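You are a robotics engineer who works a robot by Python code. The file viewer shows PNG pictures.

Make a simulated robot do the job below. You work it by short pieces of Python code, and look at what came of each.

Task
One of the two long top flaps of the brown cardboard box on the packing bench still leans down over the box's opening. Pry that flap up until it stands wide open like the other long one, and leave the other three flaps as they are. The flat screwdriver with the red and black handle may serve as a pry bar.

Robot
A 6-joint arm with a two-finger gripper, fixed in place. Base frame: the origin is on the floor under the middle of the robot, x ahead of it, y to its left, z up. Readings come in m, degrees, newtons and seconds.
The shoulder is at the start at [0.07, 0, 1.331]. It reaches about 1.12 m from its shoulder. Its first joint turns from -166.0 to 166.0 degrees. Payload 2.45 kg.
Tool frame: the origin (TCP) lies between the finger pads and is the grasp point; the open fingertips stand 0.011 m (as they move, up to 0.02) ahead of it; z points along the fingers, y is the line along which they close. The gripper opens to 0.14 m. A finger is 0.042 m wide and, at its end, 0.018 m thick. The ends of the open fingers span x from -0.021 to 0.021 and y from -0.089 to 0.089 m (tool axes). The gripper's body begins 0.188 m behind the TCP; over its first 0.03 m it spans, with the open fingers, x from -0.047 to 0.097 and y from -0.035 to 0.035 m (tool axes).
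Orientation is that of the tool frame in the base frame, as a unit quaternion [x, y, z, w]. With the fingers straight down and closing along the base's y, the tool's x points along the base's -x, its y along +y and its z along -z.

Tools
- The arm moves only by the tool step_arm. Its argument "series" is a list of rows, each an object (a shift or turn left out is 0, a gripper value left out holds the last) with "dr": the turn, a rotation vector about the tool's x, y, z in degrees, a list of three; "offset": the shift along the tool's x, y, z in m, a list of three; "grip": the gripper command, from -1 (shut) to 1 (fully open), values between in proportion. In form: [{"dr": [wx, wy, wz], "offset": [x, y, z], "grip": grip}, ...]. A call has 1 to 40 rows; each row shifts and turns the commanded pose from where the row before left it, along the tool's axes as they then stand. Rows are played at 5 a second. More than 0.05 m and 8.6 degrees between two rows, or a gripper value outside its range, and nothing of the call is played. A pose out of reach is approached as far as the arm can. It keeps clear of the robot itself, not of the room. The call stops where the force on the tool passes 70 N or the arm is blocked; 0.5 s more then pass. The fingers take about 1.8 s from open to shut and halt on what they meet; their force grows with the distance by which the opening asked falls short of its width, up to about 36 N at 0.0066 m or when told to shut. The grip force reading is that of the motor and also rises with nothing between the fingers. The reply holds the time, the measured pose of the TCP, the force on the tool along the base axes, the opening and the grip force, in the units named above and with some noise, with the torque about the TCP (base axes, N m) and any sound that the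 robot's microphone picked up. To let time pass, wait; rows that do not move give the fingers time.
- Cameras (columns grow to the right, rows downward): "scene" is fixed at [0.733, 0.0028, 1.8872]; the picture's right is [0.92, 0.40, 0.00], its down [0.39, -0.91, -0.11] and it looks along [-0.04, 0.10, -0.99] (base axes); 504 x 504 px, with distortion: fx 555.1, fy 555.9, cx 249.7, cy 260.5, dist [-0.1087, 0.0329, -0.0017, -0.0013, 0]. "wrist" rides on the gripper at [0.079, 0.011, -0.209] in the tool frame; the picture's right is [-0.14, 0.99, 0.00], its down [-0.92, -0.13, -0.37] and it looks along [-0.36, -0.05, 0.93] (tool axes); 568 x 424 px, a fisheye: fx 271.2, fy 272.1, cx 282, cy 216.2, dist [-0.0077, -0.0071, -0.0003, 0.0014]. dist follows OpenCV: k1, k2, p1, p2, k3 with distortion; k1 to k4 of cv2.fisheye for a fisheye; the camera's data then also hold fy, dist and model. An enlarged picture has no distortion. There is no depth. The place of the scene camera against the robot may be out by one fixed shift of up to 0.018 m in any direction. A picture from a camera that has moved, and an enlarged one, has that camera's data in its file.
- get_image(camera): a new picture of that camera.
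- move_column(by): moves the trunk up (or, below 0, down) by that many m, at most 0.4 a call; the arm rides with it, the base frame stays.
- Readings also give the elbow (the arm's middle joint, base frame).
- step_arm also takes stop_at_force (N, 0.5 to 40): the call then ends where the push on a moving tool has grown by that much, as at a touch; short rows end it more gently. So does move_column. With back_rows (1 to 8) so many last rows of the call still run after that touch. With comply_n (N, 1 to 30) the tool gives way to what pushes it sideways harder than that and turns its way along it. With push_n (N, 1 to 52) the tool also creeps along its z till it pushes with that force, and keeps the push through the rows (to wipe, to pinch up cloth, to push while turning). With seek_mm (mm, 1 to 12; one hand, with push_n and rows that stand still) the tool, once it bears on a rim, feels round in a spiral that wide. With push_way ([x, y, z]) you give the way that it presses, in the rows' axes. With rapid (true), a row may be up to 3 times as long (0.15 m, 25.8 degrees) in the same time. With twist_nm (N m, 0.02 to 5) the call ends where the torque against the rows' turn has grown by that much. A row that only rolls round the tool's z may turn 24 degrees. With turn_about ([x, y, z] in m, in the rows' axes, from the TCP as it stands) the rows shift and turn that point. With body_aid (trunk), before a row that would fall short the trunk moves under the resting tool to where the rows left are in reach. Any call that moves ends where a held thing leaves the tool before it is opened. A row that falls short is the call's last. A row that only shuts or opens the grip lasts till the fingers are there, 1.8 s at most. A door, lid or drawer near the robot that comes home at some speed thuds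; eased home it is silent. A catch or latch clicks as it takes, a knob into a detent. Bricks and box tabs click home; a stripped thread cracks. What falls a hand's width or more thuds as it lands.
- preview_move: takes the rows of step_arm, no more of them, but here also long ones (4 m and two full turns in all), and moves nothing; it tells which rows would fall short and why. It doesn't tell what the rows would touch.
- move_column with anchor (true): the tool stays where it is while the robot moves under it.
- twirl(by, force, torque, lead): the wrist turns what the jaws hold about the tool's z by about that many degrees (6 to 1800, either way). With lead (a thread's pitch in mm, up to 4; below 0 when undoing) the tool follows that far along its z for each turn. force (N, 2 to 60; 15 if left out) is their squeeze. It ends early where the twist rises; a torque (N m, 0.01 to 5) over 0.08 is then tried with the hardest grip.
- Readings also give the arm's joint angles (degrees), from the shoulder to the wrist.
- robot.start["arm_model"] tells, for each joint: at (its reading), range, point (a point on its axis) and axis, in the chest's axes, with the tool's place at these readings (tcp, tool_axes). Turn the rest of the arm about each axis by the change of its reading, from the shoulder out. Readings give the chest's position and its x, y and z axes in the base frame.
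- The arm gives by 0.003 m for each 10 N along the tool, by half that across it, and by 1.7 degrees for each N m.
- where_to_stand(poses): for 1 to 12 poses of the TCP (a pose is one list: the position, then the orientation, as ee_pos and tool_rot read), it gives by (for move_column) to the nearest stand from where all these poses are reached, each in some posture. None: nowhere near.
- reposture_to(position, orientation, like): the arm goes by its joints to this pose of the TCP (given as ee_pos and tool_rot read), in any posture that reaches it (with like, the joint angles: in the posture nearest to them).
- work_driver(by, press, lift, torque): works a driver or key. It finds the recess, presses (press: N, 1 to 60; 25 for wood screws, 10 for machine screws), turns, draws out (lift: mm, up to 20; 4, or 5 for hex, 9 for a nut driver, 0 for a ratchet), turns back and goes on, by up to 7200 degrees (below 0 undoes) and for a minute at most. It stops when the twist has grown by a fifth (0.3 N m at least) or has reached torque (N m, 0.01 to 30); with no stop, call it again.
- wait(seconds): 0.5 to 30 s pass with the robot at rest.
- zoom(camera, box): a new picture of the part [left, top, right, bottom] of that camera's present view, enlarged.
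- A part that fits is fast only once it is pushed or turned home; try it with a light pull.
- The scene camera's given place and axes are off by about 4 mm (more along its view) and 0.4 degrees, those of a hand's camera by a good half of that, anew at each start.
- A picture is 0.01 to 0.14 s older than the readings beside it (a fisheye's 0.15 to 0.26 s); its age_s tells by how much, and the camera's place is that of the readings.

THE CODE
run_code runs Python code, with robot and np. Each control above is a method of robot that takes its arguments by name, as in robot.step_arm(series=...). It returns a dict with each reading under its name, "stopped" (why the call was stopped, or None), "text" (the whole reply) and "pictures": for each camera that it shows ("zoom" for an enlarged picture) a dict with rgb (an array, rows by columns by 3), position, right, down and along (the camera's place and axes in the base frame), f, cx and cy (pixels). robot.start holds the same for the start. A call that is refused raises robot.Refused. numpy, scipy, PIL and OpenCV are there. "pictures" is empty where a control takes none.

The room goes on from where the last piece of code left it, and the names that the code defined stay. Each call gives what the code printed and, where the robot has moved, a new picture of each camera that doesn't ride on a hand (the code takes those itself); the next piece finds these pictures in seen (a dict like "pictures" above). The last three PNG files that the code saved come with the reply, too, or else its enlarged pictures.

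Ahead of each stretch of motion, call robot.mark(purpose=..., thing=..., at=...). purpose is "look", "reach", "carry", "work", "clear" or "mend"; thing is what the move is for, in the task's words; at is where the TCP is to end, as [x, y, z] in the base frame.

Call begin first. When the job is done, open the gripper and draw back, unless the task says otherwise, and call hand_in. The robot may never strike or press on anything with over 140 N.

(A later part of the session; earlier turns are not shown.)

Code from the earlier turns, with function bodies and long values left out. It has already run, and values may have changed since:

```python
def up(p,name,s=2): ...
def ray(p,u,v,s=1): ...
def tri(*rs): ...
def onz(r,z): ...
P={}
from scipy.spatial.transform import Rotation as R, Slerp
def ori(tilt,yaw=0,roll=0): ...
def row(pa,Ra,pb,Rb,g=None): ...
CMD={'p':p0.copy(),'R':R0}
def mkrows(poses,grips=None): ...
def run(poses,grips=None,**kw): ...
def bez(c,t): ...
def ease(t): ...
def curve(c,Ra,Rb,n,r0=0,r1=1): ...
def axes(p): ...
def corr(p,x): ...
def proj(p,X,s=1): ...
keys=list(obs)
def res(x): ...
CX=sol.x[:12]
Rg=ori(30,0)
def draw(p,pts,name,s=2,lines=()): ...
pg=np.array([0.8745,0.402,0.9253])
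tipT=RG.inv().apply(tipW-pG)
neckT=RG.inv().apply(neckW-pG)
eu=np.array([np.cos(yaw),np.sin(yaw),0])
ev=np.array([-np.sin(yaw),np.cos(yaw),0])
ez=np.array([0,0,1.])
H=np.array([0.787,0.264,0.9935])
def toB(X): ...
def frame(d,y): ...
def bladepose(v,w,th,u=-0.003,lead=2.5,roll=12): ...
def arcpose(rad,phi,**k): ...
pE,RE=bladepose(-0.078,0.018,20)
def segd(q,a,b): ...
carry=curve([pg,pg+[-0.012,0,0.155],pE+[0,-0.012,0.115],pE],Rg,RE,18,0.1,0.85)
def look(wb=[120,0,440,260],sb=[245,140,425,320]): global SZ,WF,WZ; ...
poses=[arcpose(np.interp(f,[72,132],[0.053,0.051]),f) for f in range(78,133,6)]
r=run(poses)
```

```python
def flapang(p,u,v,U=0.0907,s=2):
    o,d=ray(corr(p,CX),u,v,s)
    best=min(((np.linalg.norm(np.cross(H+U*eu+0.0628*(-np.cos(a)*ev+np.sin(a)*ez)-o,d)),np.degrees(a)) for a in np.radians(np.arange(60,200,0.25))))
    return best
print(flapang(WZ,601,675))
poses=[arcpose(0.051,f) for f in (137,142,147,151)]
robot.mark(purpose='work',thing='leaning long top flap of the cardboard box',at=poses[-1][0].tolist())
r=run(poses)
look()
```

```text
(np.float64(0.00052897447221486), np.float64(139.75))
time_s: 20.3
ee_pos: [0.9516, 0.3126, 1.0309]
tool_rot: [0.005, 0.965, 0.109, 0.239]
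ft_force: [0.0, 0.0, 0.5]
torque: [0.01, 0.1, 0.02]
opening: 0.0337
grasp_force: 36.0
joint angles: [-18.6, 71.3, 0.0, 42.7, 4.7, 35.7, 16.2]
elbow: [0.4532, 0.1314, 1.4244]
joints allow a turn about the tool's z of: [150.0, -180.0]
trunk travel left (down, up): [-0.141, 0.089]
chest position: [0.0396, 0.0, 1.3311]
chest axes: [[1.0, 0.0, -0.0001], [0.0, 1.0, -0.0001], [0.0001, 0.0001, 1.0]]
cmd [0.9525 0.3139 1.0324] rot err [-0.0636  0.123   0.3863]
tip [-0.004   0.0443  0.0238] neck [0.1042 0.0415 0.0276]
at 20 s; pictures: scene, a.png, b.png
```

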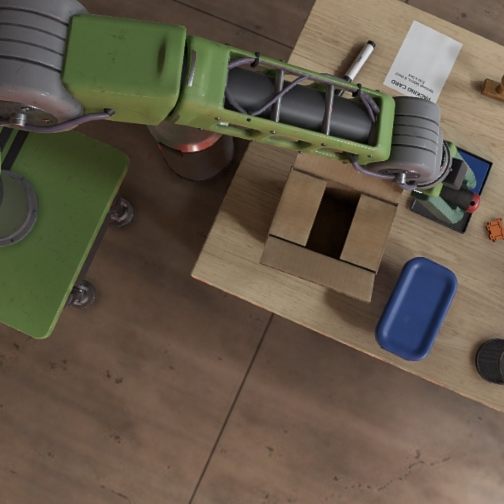

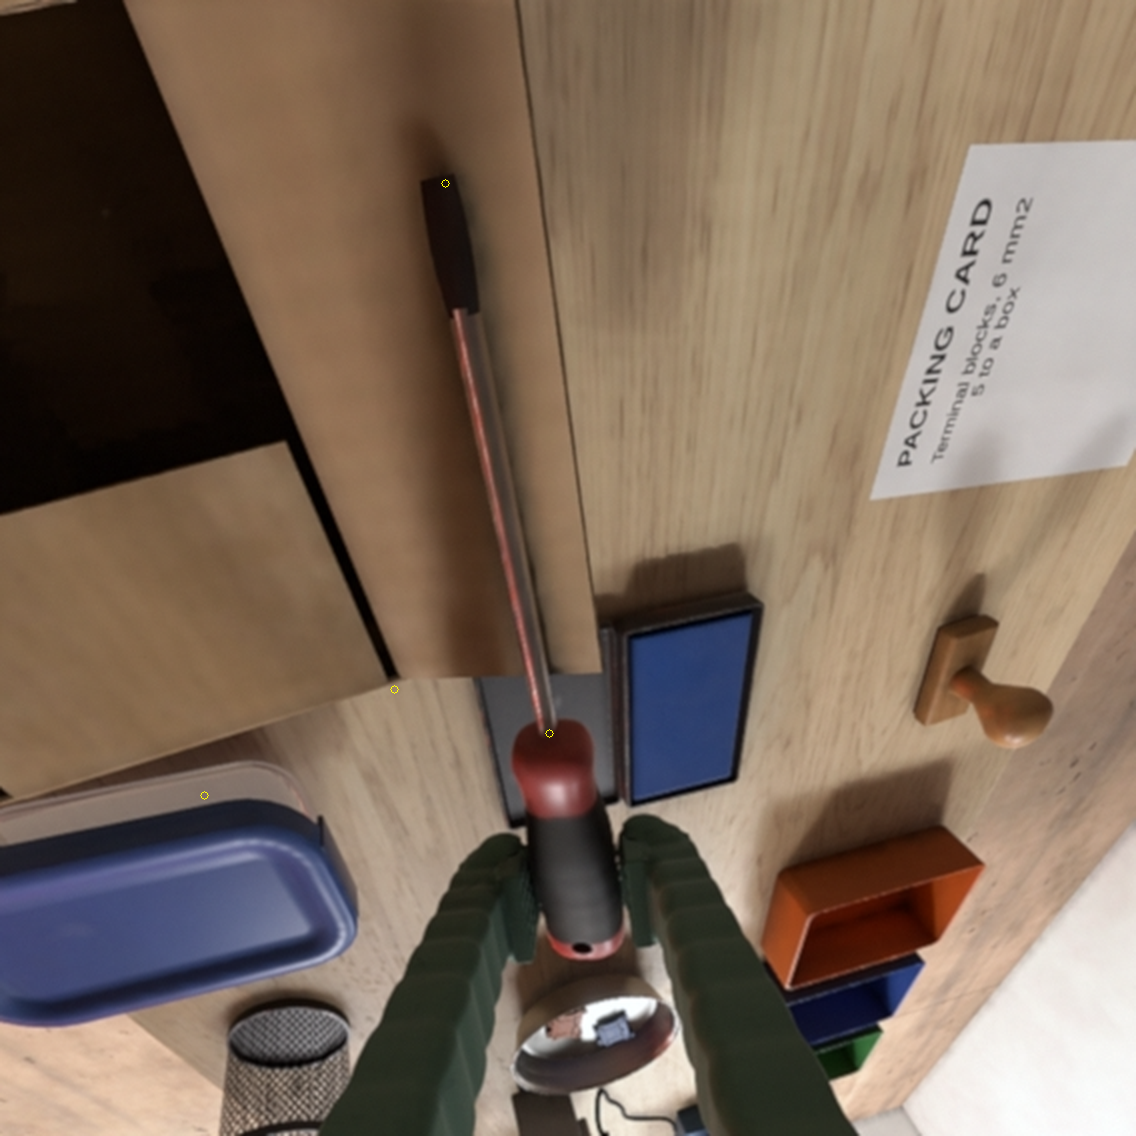

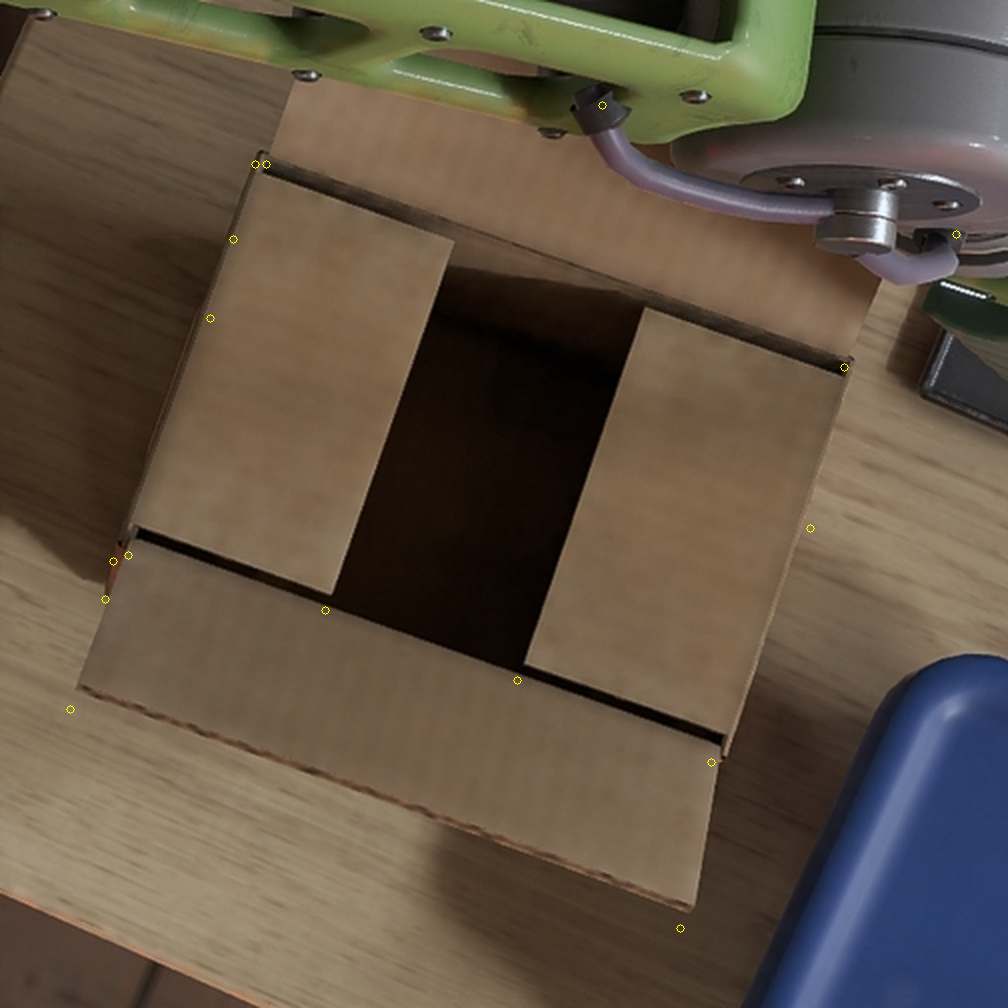

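```python
print(flapang(WZ,601,672))
pa,Ra=CMD['p'].copy(),CMD['R']
back=-0.52*ev+0.854*ez
poses=[(pa+back*s,Ra) for s in (0.0015,0.004,0.0065,0.009,0.012)]+[(pa+back*0.014+ez*0.004,Ra),(pa+back*0.015+ez*0.011,Ra),(pa+back*0.015+ez*0.017,Ra)]
robot.mark(purpose='clear',thing='long top flap of the cardboard box',at=poses[-1][0].tolist())
r=run(poses)
look()
```

```text
(np.float64(0.002536232446410341), np.float64(157.75))
time_s: 22.4
ee_pos: [0.9517, 0.306, 1.0601]
tool_rot: [0.001, 0.965, 0.108, 0.239]
ft_force: [-1.1, -0.4, -0.6]
torque: [0.01, -0.05, 0.03]
opening: 0.0337
grasp_force: 35.3
joint angles: [-18.0, 68.6, 0.0, 43.7, 5.2, 37.6, 14.9]
elbow: [0.4496, 0.1233, 1.4454]
joints allow a turn about the tool's z of: [150.0, -180.0]
trunk travel left (down, up): [-0.141, 0.089]
chest position: [0.0396, -0.0001, 1.331]
chest axes: [[1.0, 0.0, -0.0001], [0.0, 1.0, 0.0], [0.0001, 0.0, 1.0]]
cmd [0.953  0.3061 1.0622] rot err [-0.0632  0.1722 -0.0833]
tip [-0.0044  0.0364  0.0529] neck [0.1038 0.0344 0.0567]
at 22 s; pictures: scene, a.png, b.png
```

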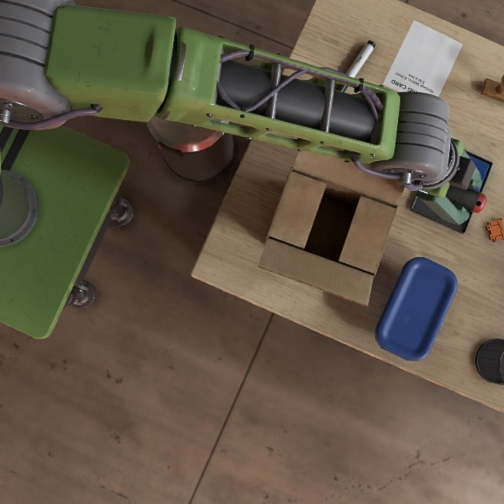

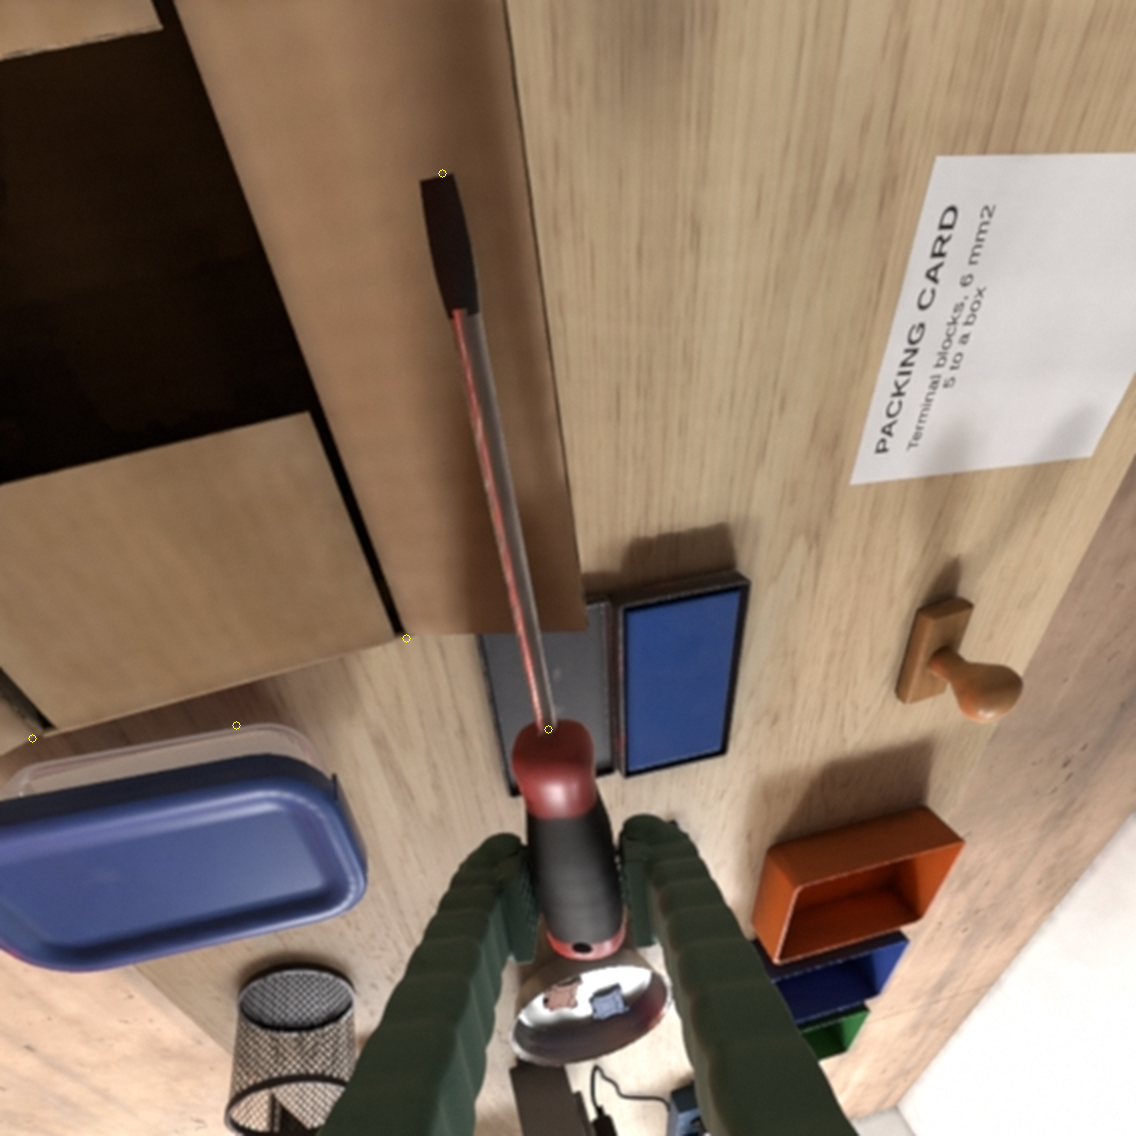

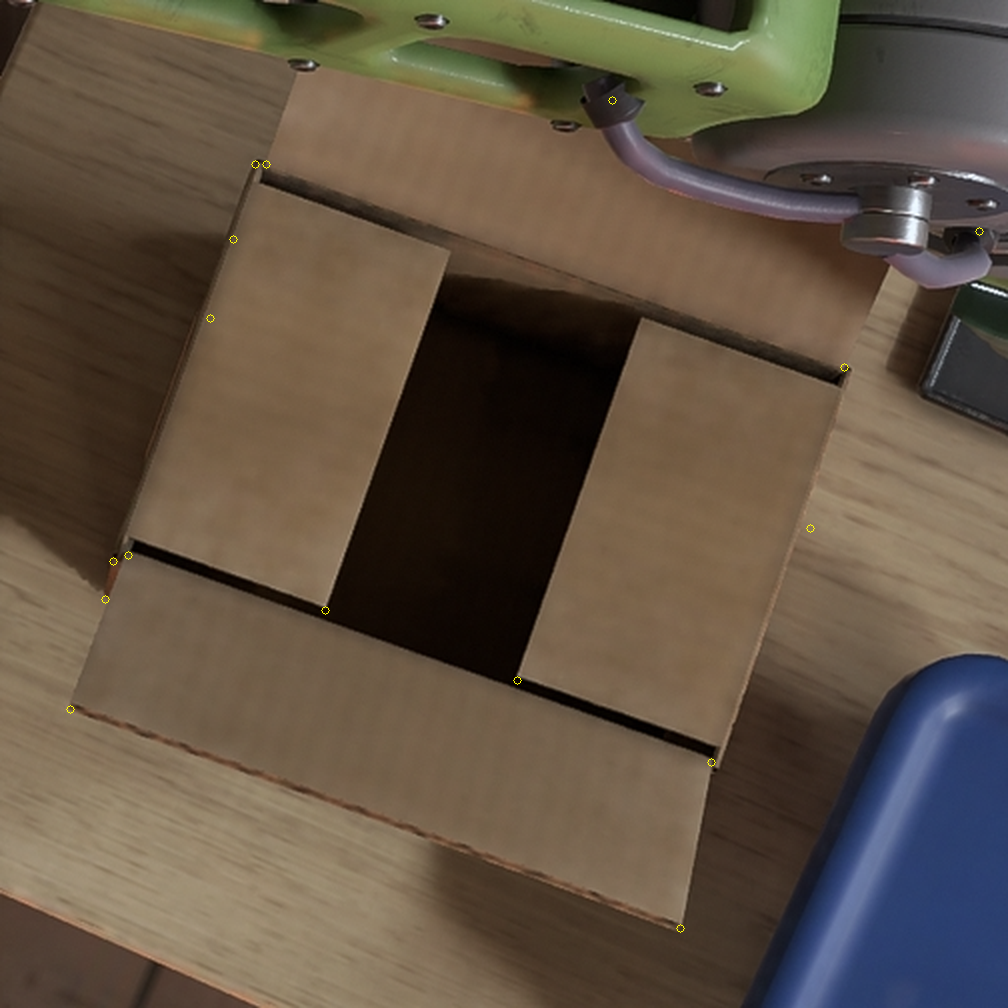

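```python
print(flapang(WZ,587,631))
pa,Ra=CMD['p'].copy(),CMD['R']
pp=np.array([0.872,0.402,0.9258])
poses=curve([pa,[0.935,0.385,1.085],[0.866,0.406,1.08],pp],Ra,Rg,17,0,0.55)
cl=[]
for p_,R_ in poses:
    pts=[p_+R_.apply(x) for x in [tipT,neckT]+[[0.02,-0.036-0.15*s,-s] for s in np.linspace(0,0.18,10)]]
    cl.append(min(segd(toB(x)[1:],[0,0],[0.056,0.032]) for x in pts if toB(x)[0]<0.11))
print(np.array(cl))
pv=robot.preview_move(series=mkrows(poses))['text'];print(pv)
if 'every row' in pv and min(cl)>0.018:
    robot.mark(purpose='carry',thing='flat screwdriver, back to its place on the bench',at=pp.tolist())
    r=run(poses)
    look(sb=[280,70,460,250])
```

```text
(np.float64(0.0013376556928023913), np.float64(152.0))
[0.0284 0.0266 0.0269 0.0324 0.0426 0.0541 0.0466 0.0321 0.0348 0.0364
 0.0355 0.0337 0.032  0.0302 0.0277 0.0276 0.0275]
every row is in reach
time_s: 26.1
ee_pos: [0.8691, 0.4006, 0.9237]
tool_rot: [0.001, 0.967, -0.001, 0.256]
ft_force: [-0.8, 0.5, 0.4]
torque: [-0.05, 0.03, -0.02]
opening: 0.0332
grasp_force: 36.2
joint angles: [-32.1, 77.4, 0.0, 46.4, -28.4, 33.7, 52.9]
elbow: [0.4217, 0.2199, 1.3823]
joints allow a turn about the tool's z of: [120.0, -220.0]
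trunk travel left (down, up): [-0.141, 0.089]
chest position: [0.0394, -0.0002, 1.3311]
chest axes: [[1.0, 0.0, 0.0001], [0.0, 1.0, 0.0001], [-0.0001, -0.0001, 1.0]]
cmd [0.872  0.402  0.9258] rot err [0.1403 0.3438 0.081 ]
tip [-0.0796  0.1426 -0.0884] neck [ 0.0282  0.1356 -0.0817]
at 26 s; pictures: scene, a.png, b.png
```

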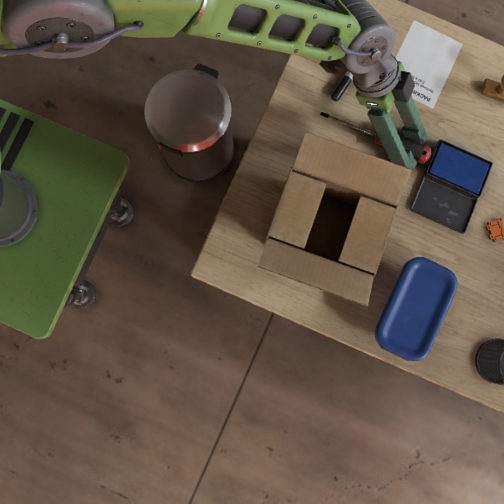

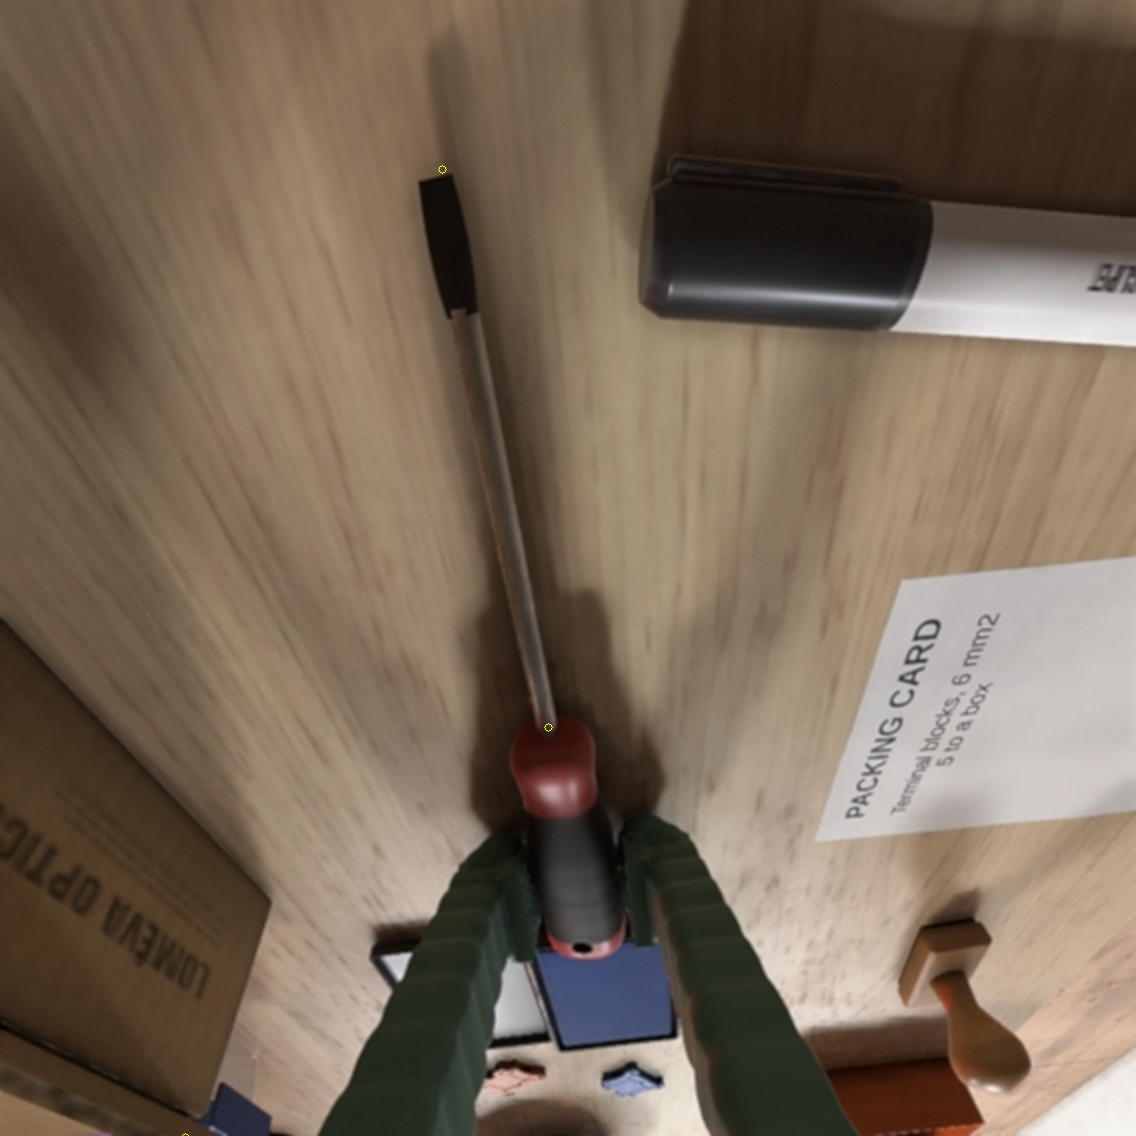

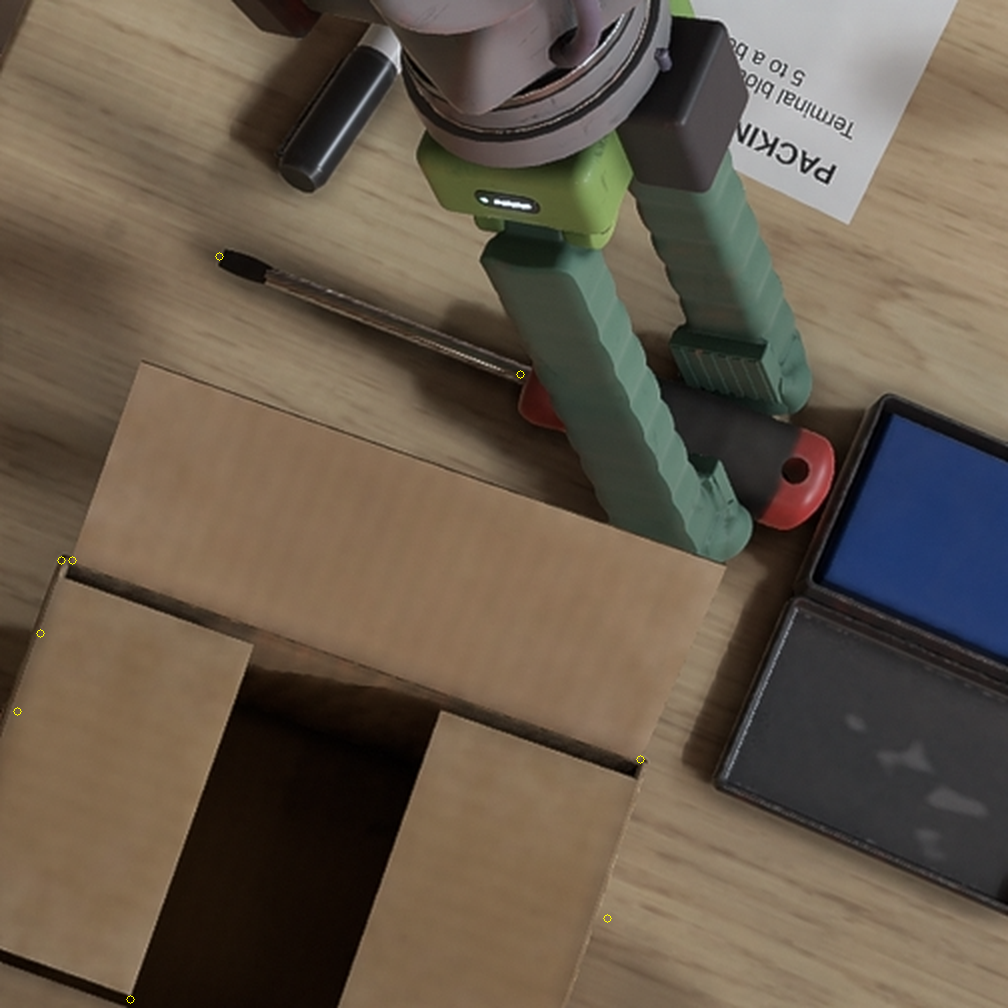

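```python
pend=np.array([0.77,0.42,1.16])
poses=[(pp,Rg)]+curve([pp,pp-0.10*Rg.apply([0,0,1]),pend],Rg,Rg,13)
grips=[-0.2]+[-0.2 if p_[2]<1.06 else min(1,-0.2+(p_[2]-1.06)/0.09*1.2) for p_,_ in poses[1:]]
pv=robot.preview_move(series=mkrows(poses,grips))['text'];print(pv)
if 'every row' in pv:
    robot.mark(purpose='clear',thing='flat screwdriver with the red and black handle',at=pend.tolist())
    r=run(poses,grips)
    WZ=robot.zoom(camera='wrist',box=[50,20,330,240])['pictures']['zoom'];WZ['cam']='w';up(WZ,'a.png')
    SZ=robot.zoom(camera='scene',box=[240,95,460,315])['pictures']['zoom'];SZ['cam']='s';up(SZ,'b.png')
```

```text
every row is in reach
time_s: 29.8
ee_pos: [0.7695, 0.4172, 1.1595]
tool_rot: [0.001, 0.966, 0.003, 0.259]
ft_force: [0.4, 0.1, -0.8]
torque: [0.02, -0.02, 0.0]
opening: 0.1397
grasp_force: 0.1
joint angles: [-37.6, 46.0, 0.0, 73.6, -28.6, 39.1, 56.8]
elbow: [0.3296, 0.2015, 1.5917]
joints allow a turn about the tool's z of: [110.0, -230.0]
trunk travel left (down, up): [-0.141, 0.089]
chest position: [0.0396, -0.0001, 1.331]
chest axes: [[1.0, 0.0, 0.0], [0.0, 1.0, 0.0], [0.0, 0.0, 1.0]]
cmd [0.77 0.42 1.16] rot err [-0.3024 -0.0178  0.1996]
at 30 s; pictures: scene, a.png, b.png
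```

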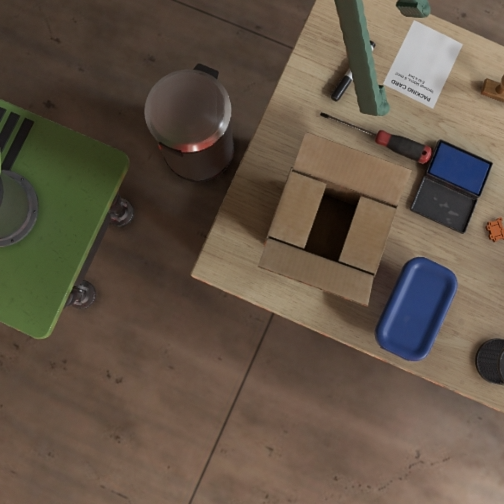

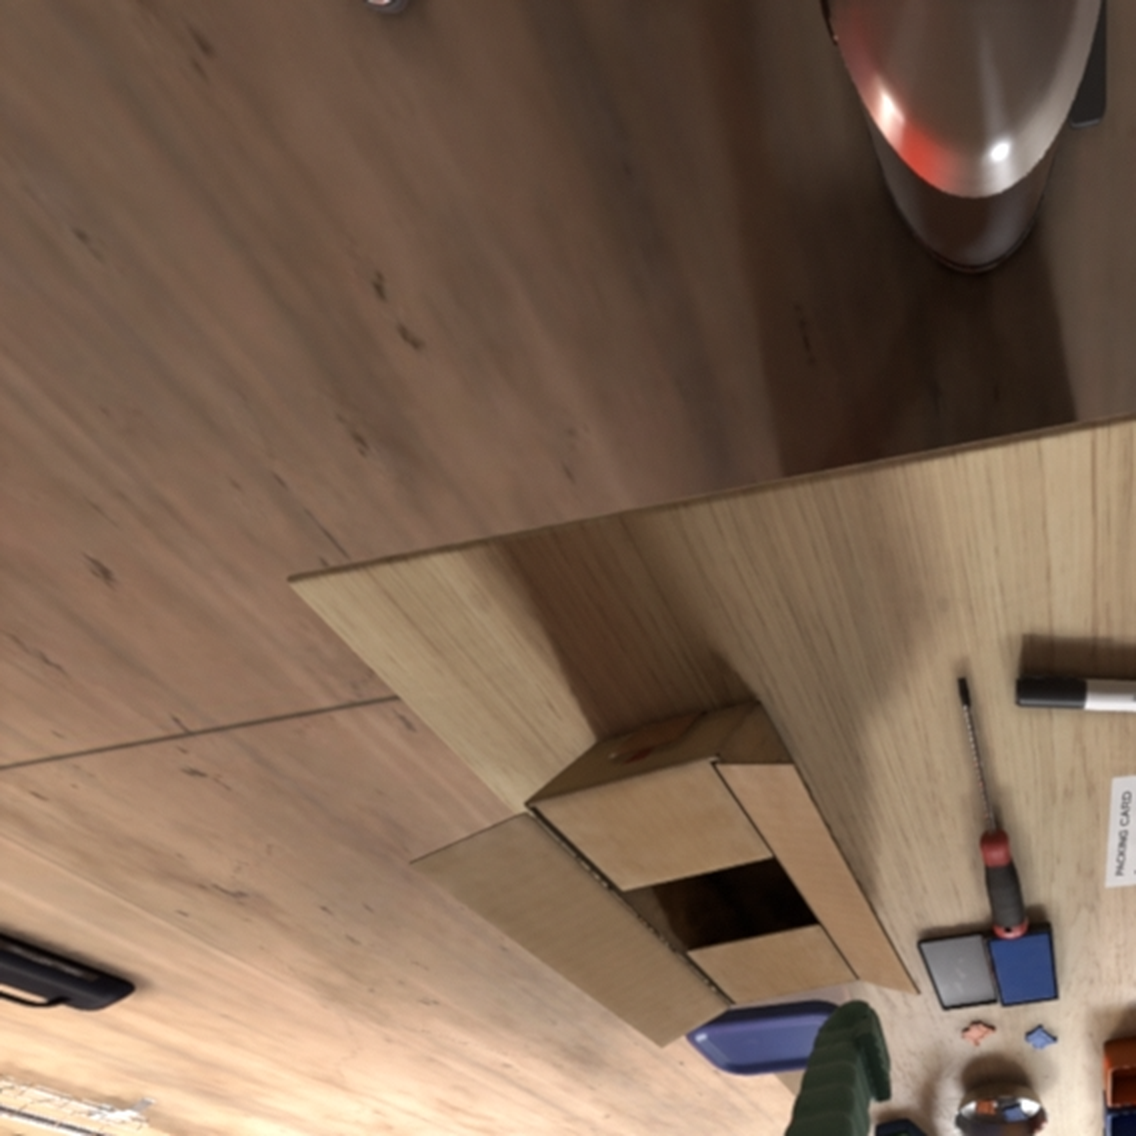

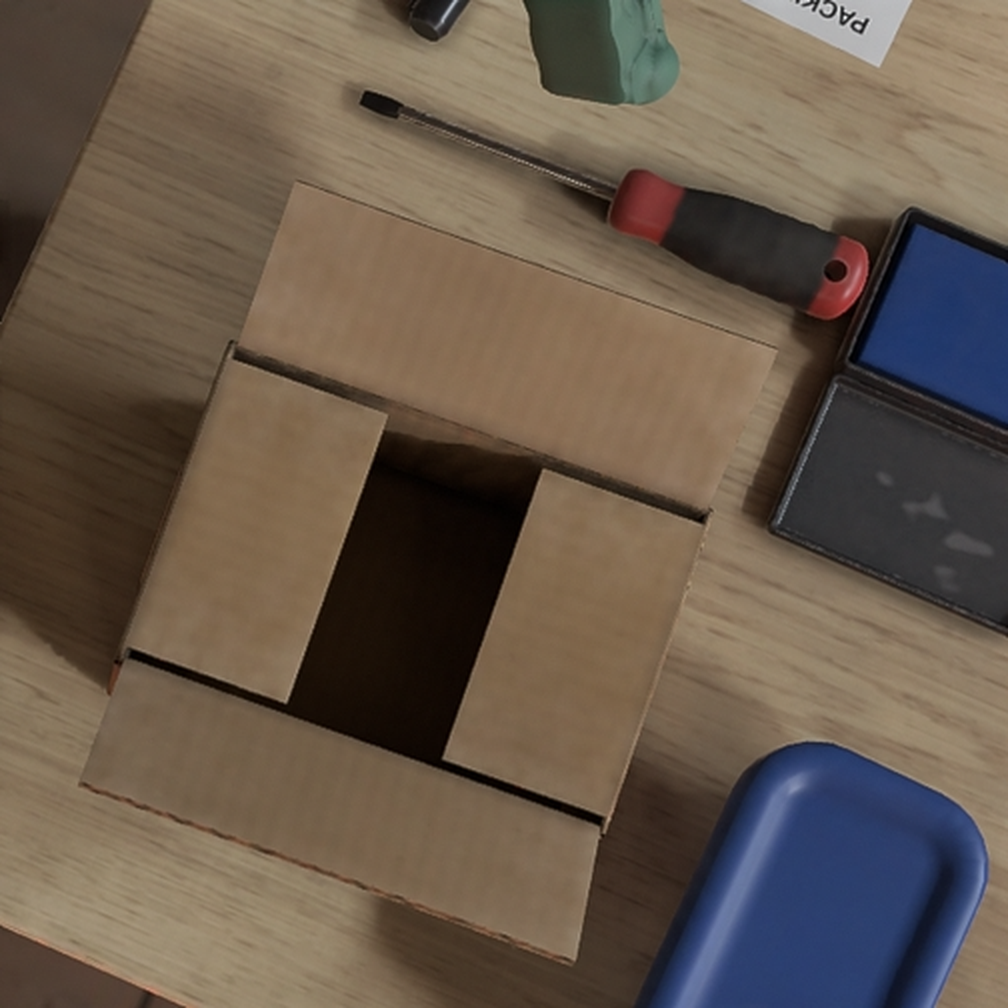

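```python
def T(a,b): return tri(ray(corr(SZ,CX),*a,2),ray(corr(WZ,CX),*b,2))[0]
for n,h,t in [('pried',T((240,344),(719,762)),T((296,183),(792,765))),('other',T((127,659),(527,813)),T((81,783),(410,863)))]:
    d=toB(t)-toB(h);print(n,h,t,180-np.degrees(np.arctan2(d[2],abs(d[1]))))
print(T((288,703),(622,891))-P['shortN_corner'],T((442,758),(688,952))-P['shortF_corner'],T((362,97),(962,678))-P['tip'])
```

```text
pried [0.697  0.2587 0.995 ] [0.6933 0.3116 1.0272] 148.65085027368542
other [0.7056 0.1345 0.9976] [0.7088 0.0832 1.0324] 145.9145153849856
[-0.0001  0.0007  0.004 ] [-0.0005  0.0012  0.0033] [-0.0044 -0.0029  0.0025]
at 30 s; pictures: none, as the robot has not moved
```

Request:
hand_in()

```text
Handed in.
```

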